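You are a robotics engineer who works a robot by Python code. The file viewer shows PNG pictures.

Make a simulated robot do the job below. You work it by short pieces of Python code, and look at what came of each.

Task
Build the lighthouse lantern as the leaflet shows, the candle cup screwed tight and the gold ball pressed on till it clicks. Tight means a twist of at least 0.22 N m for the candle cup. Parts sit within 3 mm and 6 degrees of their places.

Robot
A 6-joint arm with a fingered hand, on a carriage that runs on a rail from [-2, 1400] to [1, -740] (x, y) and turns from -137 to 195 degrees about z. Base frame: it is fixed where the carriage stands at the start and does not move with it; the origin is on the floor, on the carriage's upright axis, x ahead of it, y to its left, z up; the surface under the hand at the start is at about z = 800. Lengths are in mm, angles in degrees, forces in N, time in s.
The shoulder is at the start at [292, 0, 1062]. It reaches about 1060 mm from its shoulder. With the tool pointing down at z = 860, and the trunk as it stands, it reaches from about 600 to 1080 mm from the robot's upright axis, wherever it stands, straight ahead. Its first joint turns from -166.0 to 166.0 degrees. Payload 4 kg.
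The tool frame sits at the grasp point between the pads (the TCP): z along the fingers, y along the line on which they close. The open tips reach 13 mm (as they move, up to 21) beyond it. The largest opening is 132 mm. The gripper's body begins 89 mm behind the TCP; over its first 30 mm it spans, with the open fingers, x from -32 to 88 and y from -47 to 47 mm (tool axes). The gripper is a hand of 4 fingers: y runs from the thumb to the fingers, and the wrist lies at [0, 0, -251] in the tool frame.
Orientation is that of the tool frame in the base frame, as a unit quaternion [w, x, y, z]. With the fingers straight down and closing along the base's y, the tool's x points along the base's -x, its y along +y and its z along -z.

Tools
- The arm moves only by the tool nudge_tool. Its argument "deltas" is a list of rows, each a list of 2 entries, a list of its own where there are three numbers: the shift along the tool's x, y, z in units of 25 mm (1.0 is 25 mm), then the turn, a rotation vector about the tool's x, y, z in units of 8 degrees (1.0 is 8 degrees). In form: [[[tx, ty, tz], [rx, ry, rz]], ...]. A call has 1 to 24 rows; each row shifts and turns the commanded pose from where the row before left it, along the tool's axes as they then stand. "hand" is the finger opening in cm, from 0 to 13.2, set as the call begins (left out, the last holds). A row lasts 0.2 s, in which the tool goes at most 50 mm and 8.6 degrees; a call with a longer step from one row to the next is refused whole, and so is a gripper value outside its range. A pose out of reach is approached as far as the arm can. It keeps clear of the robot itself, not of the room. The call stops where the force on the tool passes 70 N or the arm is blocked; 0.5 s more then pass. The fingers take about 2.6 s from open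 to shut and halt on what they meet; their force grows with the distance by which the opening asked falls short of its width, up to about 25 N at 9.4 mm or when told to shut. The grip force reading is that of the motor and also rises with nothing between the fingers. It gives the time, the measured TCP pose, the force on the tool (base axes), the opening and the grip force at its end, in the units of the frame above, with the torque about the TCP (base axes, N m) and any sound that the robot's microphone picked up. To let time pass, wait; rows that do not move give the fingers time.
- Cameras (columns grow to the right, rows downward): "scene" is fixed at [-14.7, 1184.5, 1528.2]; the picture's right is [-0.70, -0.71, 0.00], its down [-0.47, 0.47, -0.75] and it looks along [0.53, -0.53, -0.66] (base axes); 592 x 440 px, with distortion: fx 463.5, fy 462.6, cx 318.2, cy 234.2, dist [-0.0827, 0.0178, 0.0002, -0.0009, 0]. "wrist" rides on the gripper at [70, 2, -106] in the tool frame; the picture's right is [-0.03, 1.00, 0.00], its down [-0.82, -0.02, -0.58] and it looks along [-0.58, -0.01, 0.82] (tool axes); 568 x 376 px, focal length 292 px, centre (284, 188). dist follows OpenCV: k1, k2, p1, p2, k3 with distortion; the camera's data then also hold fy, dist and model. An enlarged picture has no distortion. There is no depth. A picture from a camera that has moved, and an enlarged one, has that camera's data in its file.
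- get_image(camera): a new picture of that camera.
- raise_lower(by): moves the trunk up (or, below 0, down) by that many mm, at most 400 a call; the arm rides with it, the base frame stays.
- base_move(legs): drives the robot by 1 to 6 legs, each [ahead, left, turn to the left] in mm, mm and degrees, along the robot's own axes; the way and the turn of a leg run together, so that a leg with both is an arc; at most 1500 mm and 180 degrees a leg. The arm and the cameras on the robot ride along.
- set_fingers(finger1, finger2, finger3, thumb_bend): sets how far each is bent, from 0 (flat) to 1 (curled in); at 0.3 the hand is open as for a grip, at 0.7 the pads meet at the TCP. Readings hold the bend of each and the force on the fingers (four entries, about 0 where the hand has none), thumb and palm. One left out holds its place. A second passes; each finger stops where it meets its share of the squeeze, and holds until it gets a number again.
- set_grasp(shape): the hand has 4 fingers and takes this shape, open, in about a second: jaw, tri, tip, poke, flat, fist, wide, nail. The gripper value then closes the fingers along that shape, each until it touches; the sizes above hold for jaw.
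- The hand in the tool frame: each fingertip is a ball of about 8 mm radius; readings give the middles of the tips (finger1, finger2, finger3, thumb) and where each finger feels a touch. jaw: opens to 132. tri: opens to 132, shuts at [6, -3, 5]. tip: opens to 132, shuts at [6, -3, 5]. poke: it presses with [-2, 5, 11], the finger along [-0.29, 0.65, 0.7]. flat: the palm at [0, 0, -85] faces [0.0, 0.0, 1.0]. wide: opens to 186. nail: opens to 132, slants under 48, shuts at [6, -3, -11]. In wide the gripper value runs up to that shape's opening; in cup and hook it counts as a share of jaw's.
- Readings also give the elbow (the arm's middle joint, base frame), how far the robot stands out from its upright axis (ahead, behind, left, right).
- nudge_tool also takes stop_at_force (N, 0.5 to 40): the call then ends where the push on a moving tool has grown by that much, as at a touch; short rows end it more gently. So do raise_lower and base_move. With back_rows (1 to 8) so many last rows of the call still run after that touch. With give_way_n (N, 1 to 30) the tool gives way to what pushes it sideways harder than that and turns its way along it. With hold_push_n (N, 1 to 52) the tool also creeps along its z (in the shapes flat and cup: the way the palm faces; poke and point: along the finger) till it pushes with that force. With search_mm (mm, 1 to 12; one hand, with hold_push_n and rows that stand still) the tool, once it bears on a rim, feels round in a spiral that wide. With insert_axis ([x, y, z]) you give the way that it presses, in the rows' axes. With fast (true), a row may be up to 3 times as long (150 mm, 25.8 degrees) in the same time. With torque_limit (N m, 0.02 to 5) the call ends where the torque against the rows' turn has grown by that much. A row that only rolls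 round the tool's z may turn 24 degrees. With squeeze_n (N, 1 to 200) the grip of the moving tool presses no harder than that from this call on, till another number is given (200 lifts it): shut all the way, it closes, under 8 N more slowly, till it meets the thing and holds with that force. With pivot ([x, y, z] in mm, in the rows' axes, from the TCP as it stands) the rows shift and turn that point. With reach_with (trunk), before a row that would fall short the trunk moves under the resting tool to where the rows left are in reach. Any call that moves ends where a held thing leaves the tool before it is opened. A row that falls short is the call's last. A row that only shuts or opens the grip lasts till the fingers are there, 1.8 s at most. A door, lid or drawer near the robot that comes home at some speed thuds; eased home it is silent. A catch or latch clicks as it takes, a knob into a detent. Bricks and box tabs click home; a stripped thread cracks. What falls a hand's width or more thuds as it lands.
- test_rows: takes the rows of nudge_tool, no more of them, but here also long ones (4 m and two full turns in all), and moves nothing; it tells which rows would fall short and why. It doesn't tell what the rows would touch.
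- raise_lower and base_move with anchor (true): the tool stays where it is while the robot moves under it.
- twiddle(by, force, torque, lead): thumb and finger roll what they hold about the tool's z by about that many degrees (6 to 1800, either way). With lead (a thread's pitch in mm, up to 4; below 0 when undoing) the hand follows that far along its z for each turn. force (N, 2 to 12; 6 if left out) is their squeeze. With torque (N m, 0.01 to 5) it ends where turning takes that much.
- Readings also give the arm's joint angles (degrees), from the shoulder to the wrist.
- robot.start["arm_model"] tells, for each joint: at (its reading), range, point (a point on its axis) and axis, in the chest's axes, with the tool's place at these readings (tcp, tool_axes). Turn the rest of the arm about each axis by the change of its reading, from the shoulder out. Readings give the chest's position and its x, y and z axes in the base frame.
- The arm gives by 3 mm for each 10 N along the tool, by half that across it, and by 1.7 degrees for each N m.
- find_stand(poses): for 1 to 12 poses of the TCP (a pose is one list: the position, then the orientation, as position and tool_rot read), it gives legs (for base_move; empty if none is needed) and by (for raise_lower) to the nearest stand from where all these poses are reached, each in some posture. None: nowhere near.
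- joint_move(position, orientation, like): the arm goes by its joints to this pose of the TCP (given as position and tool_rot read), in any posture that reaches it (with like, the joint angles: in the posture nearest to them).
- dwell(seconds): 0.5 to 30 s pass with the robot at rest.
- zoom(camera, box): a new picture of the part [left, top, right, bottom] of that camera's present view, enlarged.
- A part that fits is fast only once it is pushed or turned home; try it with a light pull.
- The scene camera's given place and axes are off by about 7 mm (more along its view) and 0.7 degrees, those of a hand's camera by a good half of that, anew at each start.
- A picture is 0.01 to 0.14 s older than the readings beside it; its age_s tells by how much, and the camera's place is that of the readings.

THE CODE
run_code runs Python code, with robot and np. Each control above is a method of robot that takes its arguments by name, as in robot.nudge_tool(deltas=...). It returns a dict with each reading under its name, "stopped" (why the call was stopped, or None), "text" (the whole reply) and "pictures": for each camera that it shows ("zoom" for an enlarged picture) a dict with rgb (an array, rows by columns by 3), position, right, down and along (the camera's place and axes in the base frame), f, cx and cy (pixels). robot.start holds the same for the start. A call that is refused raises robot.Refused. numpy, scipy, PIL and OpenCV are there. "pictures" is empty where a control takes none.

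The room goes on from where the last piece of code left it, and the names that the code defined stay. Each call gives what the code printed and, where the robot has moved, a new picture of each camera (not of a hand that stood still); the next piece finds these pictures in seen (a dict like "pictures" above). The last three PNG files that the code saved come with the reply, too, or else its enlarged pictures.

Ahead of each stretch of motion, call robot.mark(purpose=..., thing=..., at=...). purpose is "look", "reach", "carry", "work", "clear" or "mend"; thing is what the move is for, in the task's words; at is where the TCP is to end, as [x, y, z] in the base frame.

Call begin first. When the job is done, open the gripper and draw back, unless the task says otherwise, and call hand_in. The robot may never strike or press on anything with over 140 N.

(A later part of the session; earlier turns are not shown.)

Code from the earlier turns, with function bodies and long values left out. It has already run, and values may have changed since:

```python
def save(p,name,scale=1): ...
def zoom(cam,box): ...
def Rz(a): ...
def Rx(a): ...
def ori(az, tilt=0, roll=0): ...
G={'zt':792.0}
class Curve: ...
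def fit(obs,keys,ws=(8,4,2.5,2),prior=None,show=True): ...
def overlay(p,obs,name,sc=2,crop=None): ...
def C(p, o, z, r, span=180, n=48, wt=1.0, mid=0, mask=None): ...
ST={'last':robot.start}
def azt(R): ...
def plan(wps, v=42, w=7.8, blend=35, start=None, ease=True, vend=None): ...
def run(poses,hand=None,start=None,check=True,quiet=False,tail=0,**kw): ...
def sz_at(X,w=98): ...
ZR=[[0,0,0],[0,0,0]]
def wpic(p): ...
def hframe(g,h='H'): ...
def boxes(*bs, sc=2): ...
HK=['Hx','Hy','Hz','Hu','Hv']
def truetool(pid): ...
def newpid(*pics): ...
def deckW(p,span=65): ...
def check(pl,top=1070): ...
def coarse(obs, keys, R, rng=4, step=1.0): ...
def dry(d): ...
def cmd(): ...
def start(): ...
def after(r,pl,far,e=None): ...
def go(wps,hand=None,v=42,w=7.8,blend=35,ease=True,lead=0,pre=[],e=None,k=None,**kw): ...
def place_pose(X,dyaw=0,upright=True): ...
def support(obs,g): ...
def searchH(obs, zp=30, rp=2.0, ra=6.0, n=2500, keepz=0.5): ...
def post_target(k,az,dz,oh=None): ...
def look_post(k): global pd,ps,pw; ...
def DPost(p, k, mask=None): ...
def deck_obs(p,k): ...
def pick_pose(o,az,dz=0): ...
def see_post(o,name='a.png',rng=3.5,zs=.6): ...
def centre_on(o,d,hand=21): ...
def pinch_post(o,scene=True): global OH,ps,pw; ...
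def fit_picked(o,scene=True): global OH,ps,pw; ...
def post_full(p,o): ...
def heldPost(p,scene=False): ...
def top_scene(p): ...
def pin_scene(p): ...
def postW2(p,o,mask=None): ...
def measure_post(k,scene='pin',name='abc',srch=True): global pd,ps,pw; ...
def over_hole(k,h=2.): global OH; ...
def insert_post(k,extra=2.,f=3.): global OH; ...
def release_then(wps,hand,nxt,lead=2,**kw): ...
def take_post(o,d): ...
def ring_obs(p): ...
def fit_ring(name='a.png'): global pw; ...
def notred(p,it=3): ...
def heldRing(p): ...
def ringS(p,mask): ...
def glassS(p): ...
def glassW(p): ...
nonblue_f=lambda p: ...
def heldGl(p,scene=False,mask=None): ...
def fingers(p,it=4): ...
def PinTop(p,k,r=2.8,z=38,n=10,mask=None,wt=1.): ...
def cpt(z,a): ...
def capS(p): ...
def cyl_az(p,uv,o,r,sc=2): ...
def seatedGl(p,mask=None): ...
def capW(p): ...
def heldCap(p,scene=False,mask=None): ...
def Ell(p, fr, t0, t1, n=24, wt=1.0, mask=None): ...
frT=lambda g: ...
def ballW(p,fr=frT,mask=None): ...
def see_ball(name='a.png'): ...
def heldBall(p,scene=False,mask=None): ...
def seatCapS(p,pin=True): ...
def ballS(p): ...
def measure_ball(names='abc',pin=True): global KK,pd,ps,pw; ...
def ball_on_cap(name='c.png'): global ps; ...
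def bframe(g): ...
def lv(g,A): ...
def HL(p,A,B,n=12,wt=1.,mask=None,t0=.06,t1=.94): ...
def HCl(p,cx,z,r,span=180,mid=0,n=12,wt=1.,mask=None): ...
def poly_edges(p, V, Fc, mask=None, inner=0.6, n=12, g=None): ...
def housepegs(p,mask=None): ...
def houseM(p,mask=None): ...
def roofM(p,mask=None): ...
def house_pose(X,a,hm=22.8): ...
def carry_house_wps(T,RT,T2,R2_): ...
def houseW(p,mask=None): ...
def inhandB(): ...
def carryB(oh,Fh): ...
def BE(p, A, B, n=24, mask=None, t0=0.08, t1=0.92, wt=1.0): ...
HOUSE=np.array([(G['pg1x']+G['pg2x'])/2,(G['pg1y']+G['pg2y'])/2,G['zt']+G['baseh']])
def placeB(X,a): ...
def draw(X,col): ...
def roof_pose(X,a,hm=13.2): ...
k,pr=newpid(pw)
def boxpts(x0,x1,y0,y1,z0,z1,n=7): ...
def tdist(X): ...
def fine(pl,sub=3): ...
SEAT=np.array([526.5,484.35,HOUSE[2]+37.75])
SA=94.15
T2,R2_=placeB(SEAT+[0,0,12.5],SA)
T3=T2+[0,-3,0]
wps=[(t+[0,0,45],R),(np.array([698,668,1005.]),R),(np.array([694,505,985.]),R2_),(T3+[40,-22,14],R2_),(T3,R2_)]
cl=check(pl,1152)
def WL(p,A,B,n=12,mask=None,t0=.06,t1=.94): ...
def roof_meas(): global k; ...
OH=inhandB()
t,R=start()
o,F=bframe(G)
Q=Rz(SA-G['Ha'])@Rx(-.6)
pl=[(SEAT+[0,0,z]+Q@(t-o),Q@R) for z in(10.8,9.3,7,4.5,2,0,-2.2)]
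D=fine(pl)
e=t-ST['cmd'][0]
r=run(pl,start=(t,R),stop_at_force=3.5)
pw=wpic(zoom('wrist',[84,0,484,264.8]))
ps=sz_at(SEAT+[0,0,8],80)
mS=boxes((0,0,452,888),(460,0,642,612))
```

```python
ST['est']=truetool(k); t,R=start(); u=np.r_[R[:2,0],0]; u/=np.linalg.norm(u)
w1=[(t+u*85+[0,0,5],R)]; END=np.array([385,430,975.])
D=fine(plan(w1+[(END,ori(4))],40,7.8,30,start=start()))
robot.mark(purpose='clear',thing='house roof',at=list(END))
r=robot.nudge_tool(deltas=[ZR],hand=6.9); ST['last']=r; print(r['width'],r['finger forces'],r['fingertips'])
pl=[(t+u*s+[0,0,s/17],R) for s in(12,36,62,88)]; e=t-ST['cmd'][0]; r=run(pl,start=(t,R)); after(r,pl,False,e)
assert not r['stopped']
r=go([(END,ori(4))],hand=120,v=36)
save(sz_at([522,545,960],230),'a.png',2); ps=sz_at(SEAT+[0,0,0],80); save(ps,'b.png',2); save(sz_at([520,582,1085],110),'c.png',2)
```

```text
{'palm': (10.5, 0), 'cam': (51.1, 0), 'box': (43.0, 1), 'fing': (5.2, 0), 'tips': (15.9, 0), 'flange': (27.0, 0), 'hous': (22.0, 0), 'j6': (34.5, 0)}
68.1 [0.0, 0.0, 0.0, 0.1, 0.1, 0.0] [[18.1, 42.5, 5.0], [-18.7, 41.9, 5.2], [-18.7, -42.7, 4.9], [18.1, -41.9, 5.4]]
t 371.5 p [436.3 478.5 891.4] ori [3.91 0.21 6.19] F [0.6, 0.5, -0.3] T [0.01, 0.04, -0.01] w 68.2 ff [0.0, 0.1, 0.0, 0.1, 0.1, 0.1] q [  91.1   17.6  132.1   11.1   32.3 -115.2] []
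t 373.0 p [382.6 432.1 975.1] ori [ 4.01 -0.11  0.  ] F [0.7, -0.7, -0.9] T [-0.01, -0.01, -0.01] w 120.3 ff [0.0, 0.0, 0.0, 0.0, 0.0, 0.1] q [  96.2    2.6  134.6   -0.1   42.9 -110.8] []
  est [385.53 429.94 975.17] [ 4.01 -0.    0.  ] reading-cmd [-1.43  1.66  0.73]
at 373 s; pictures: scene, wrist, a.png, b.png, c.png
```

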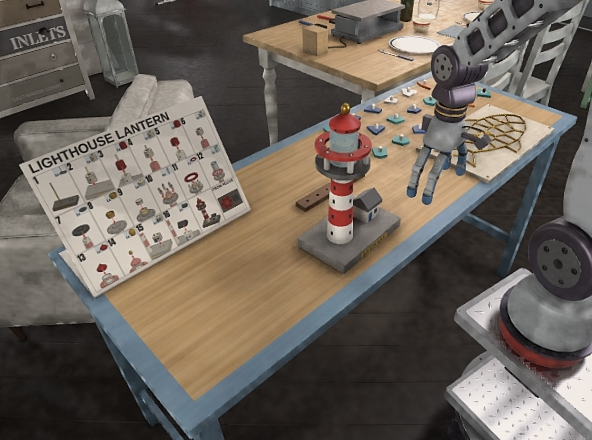

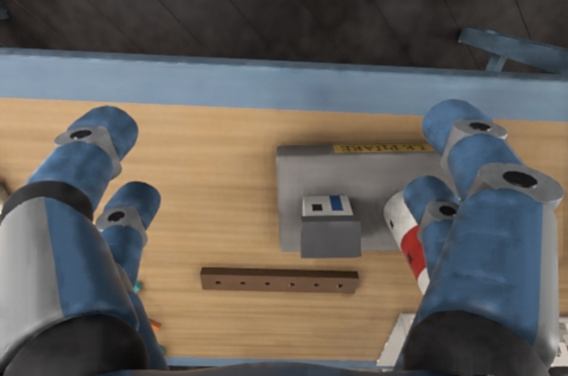

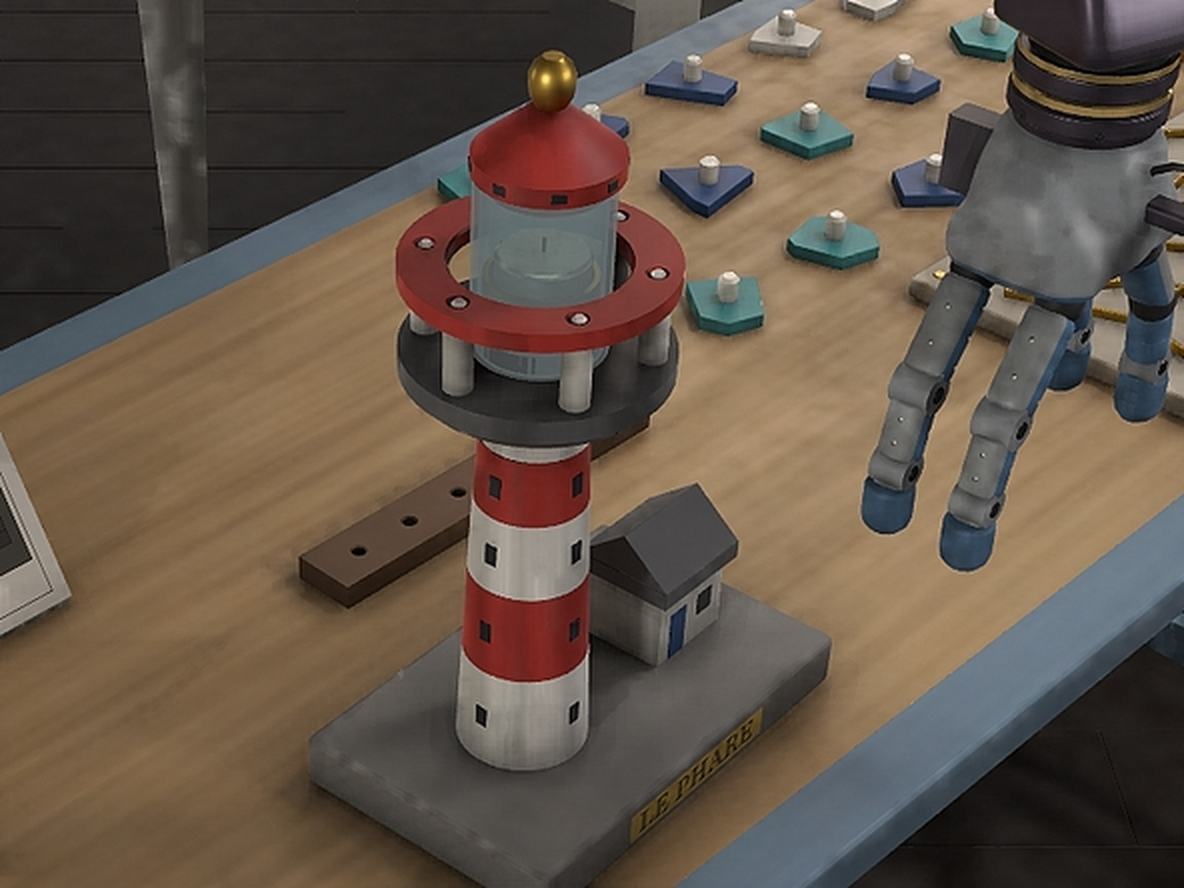

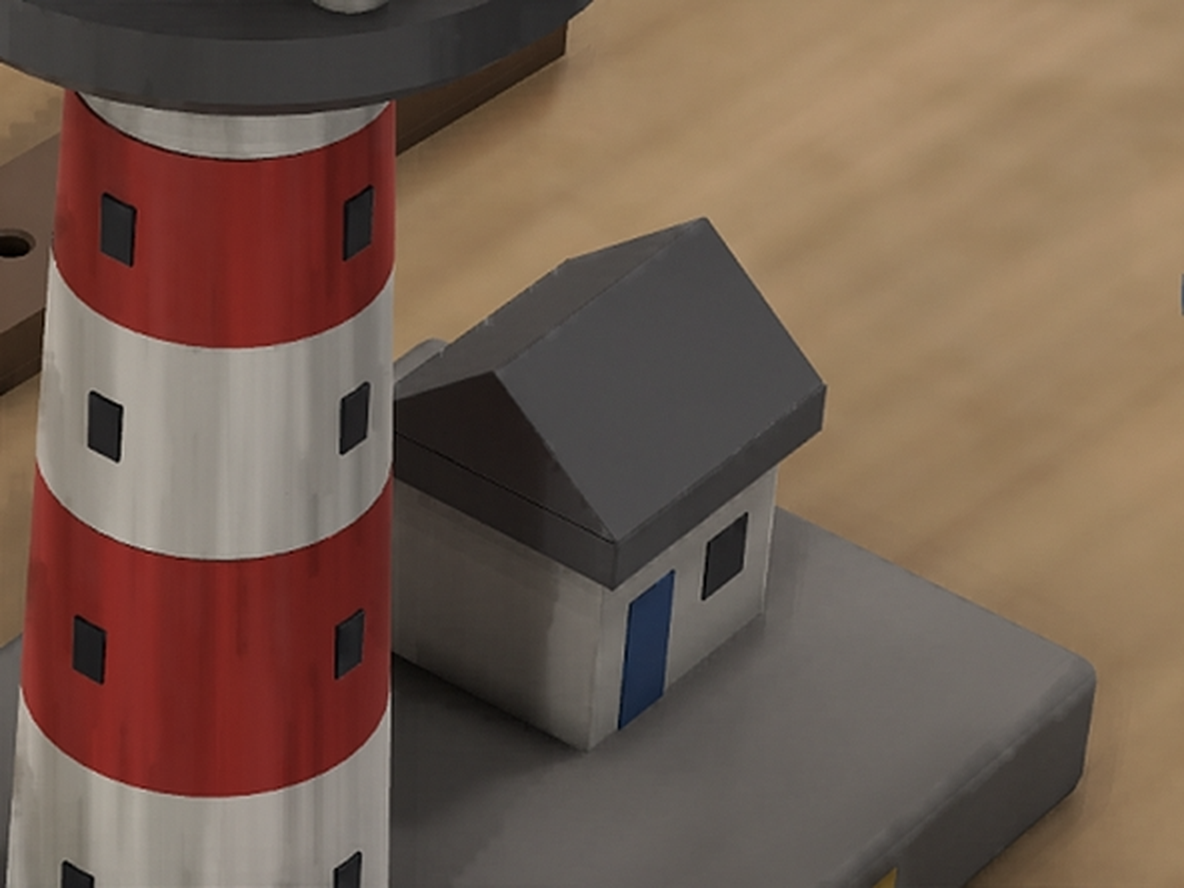

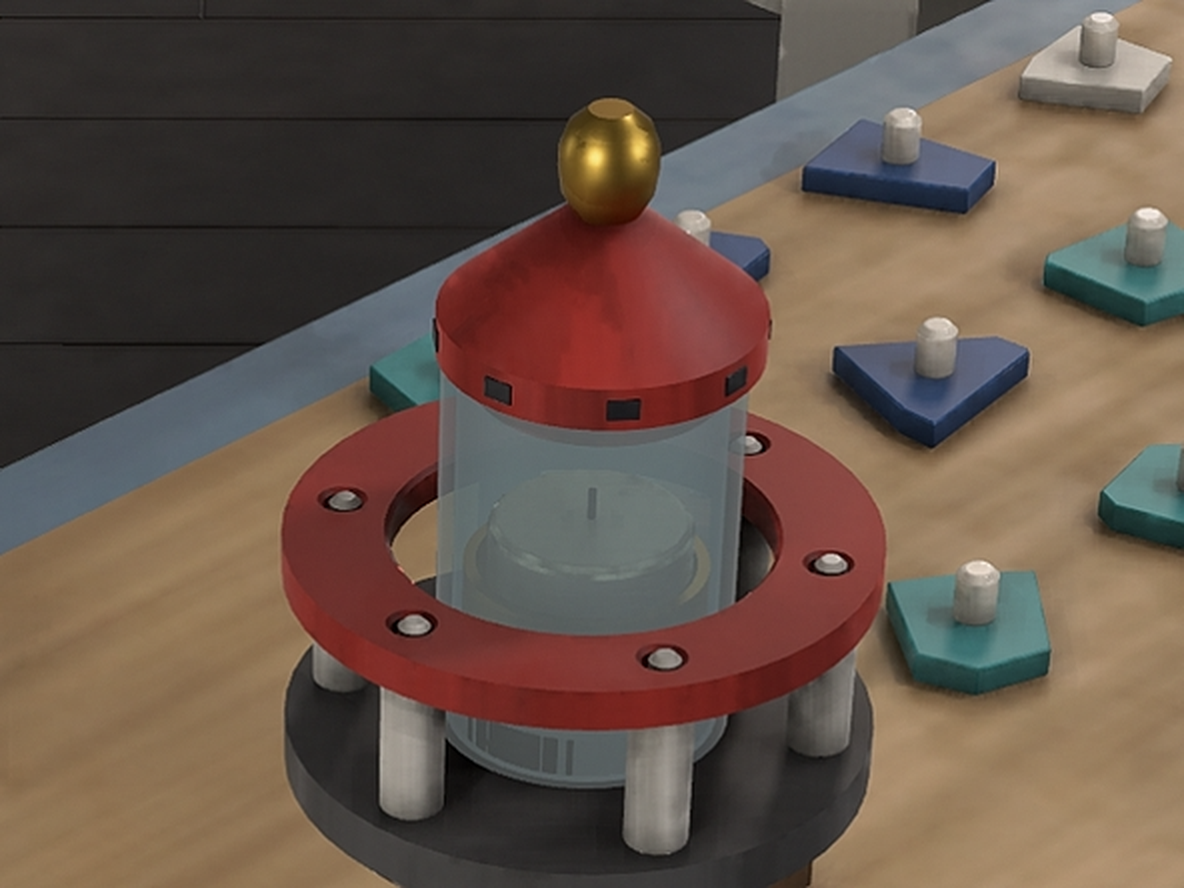

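```python
from PIL import Image
r = robot.get_image(camera="scene")
im = r["pictures"]["scene"]["rgb"]
Image.fromarray(np.asarray(im).astype(np.uint8)).resize((1184,880), Image.LANCZOS).save("final_scene.png")
print(r["text"][:900])
```

```text
taken
at 373 s; pictures: final_scene.png
```

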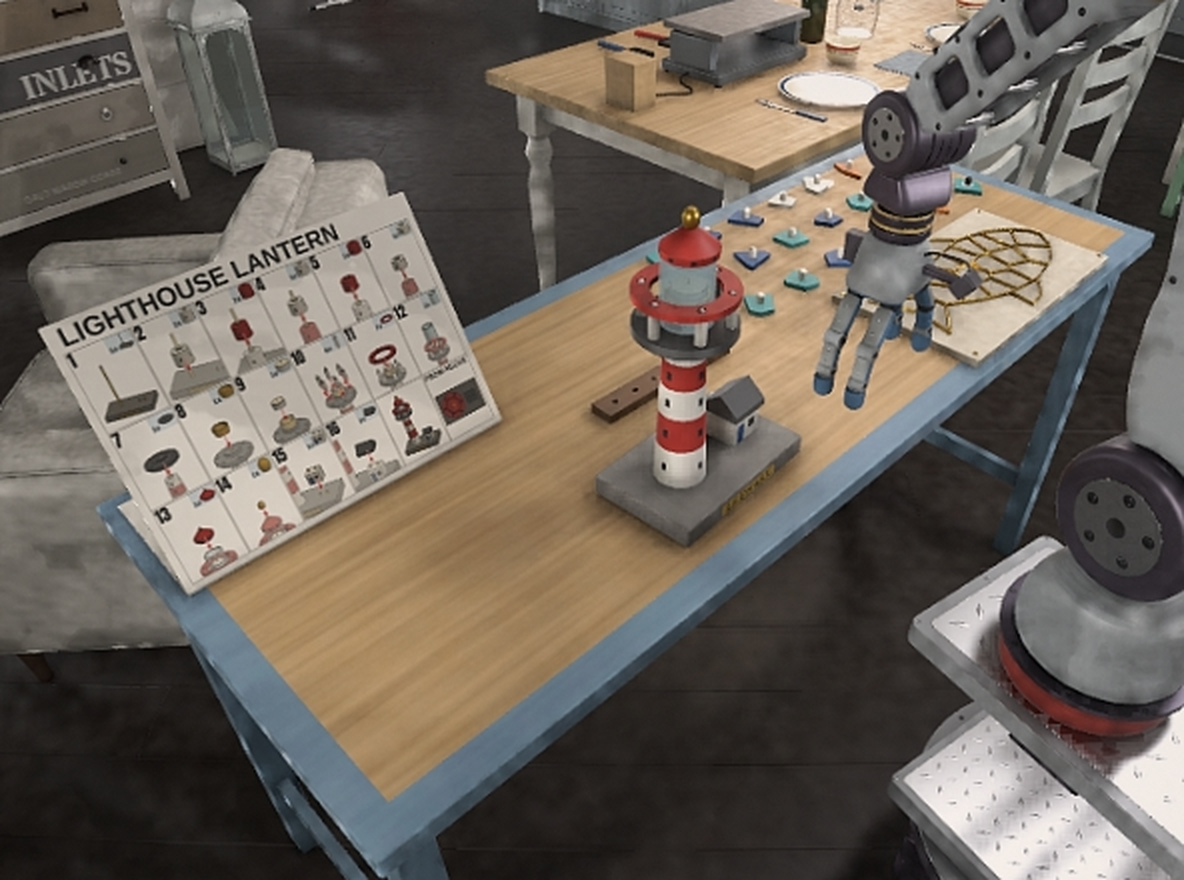

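Request:
hand_in()

```text
Handed in.
```

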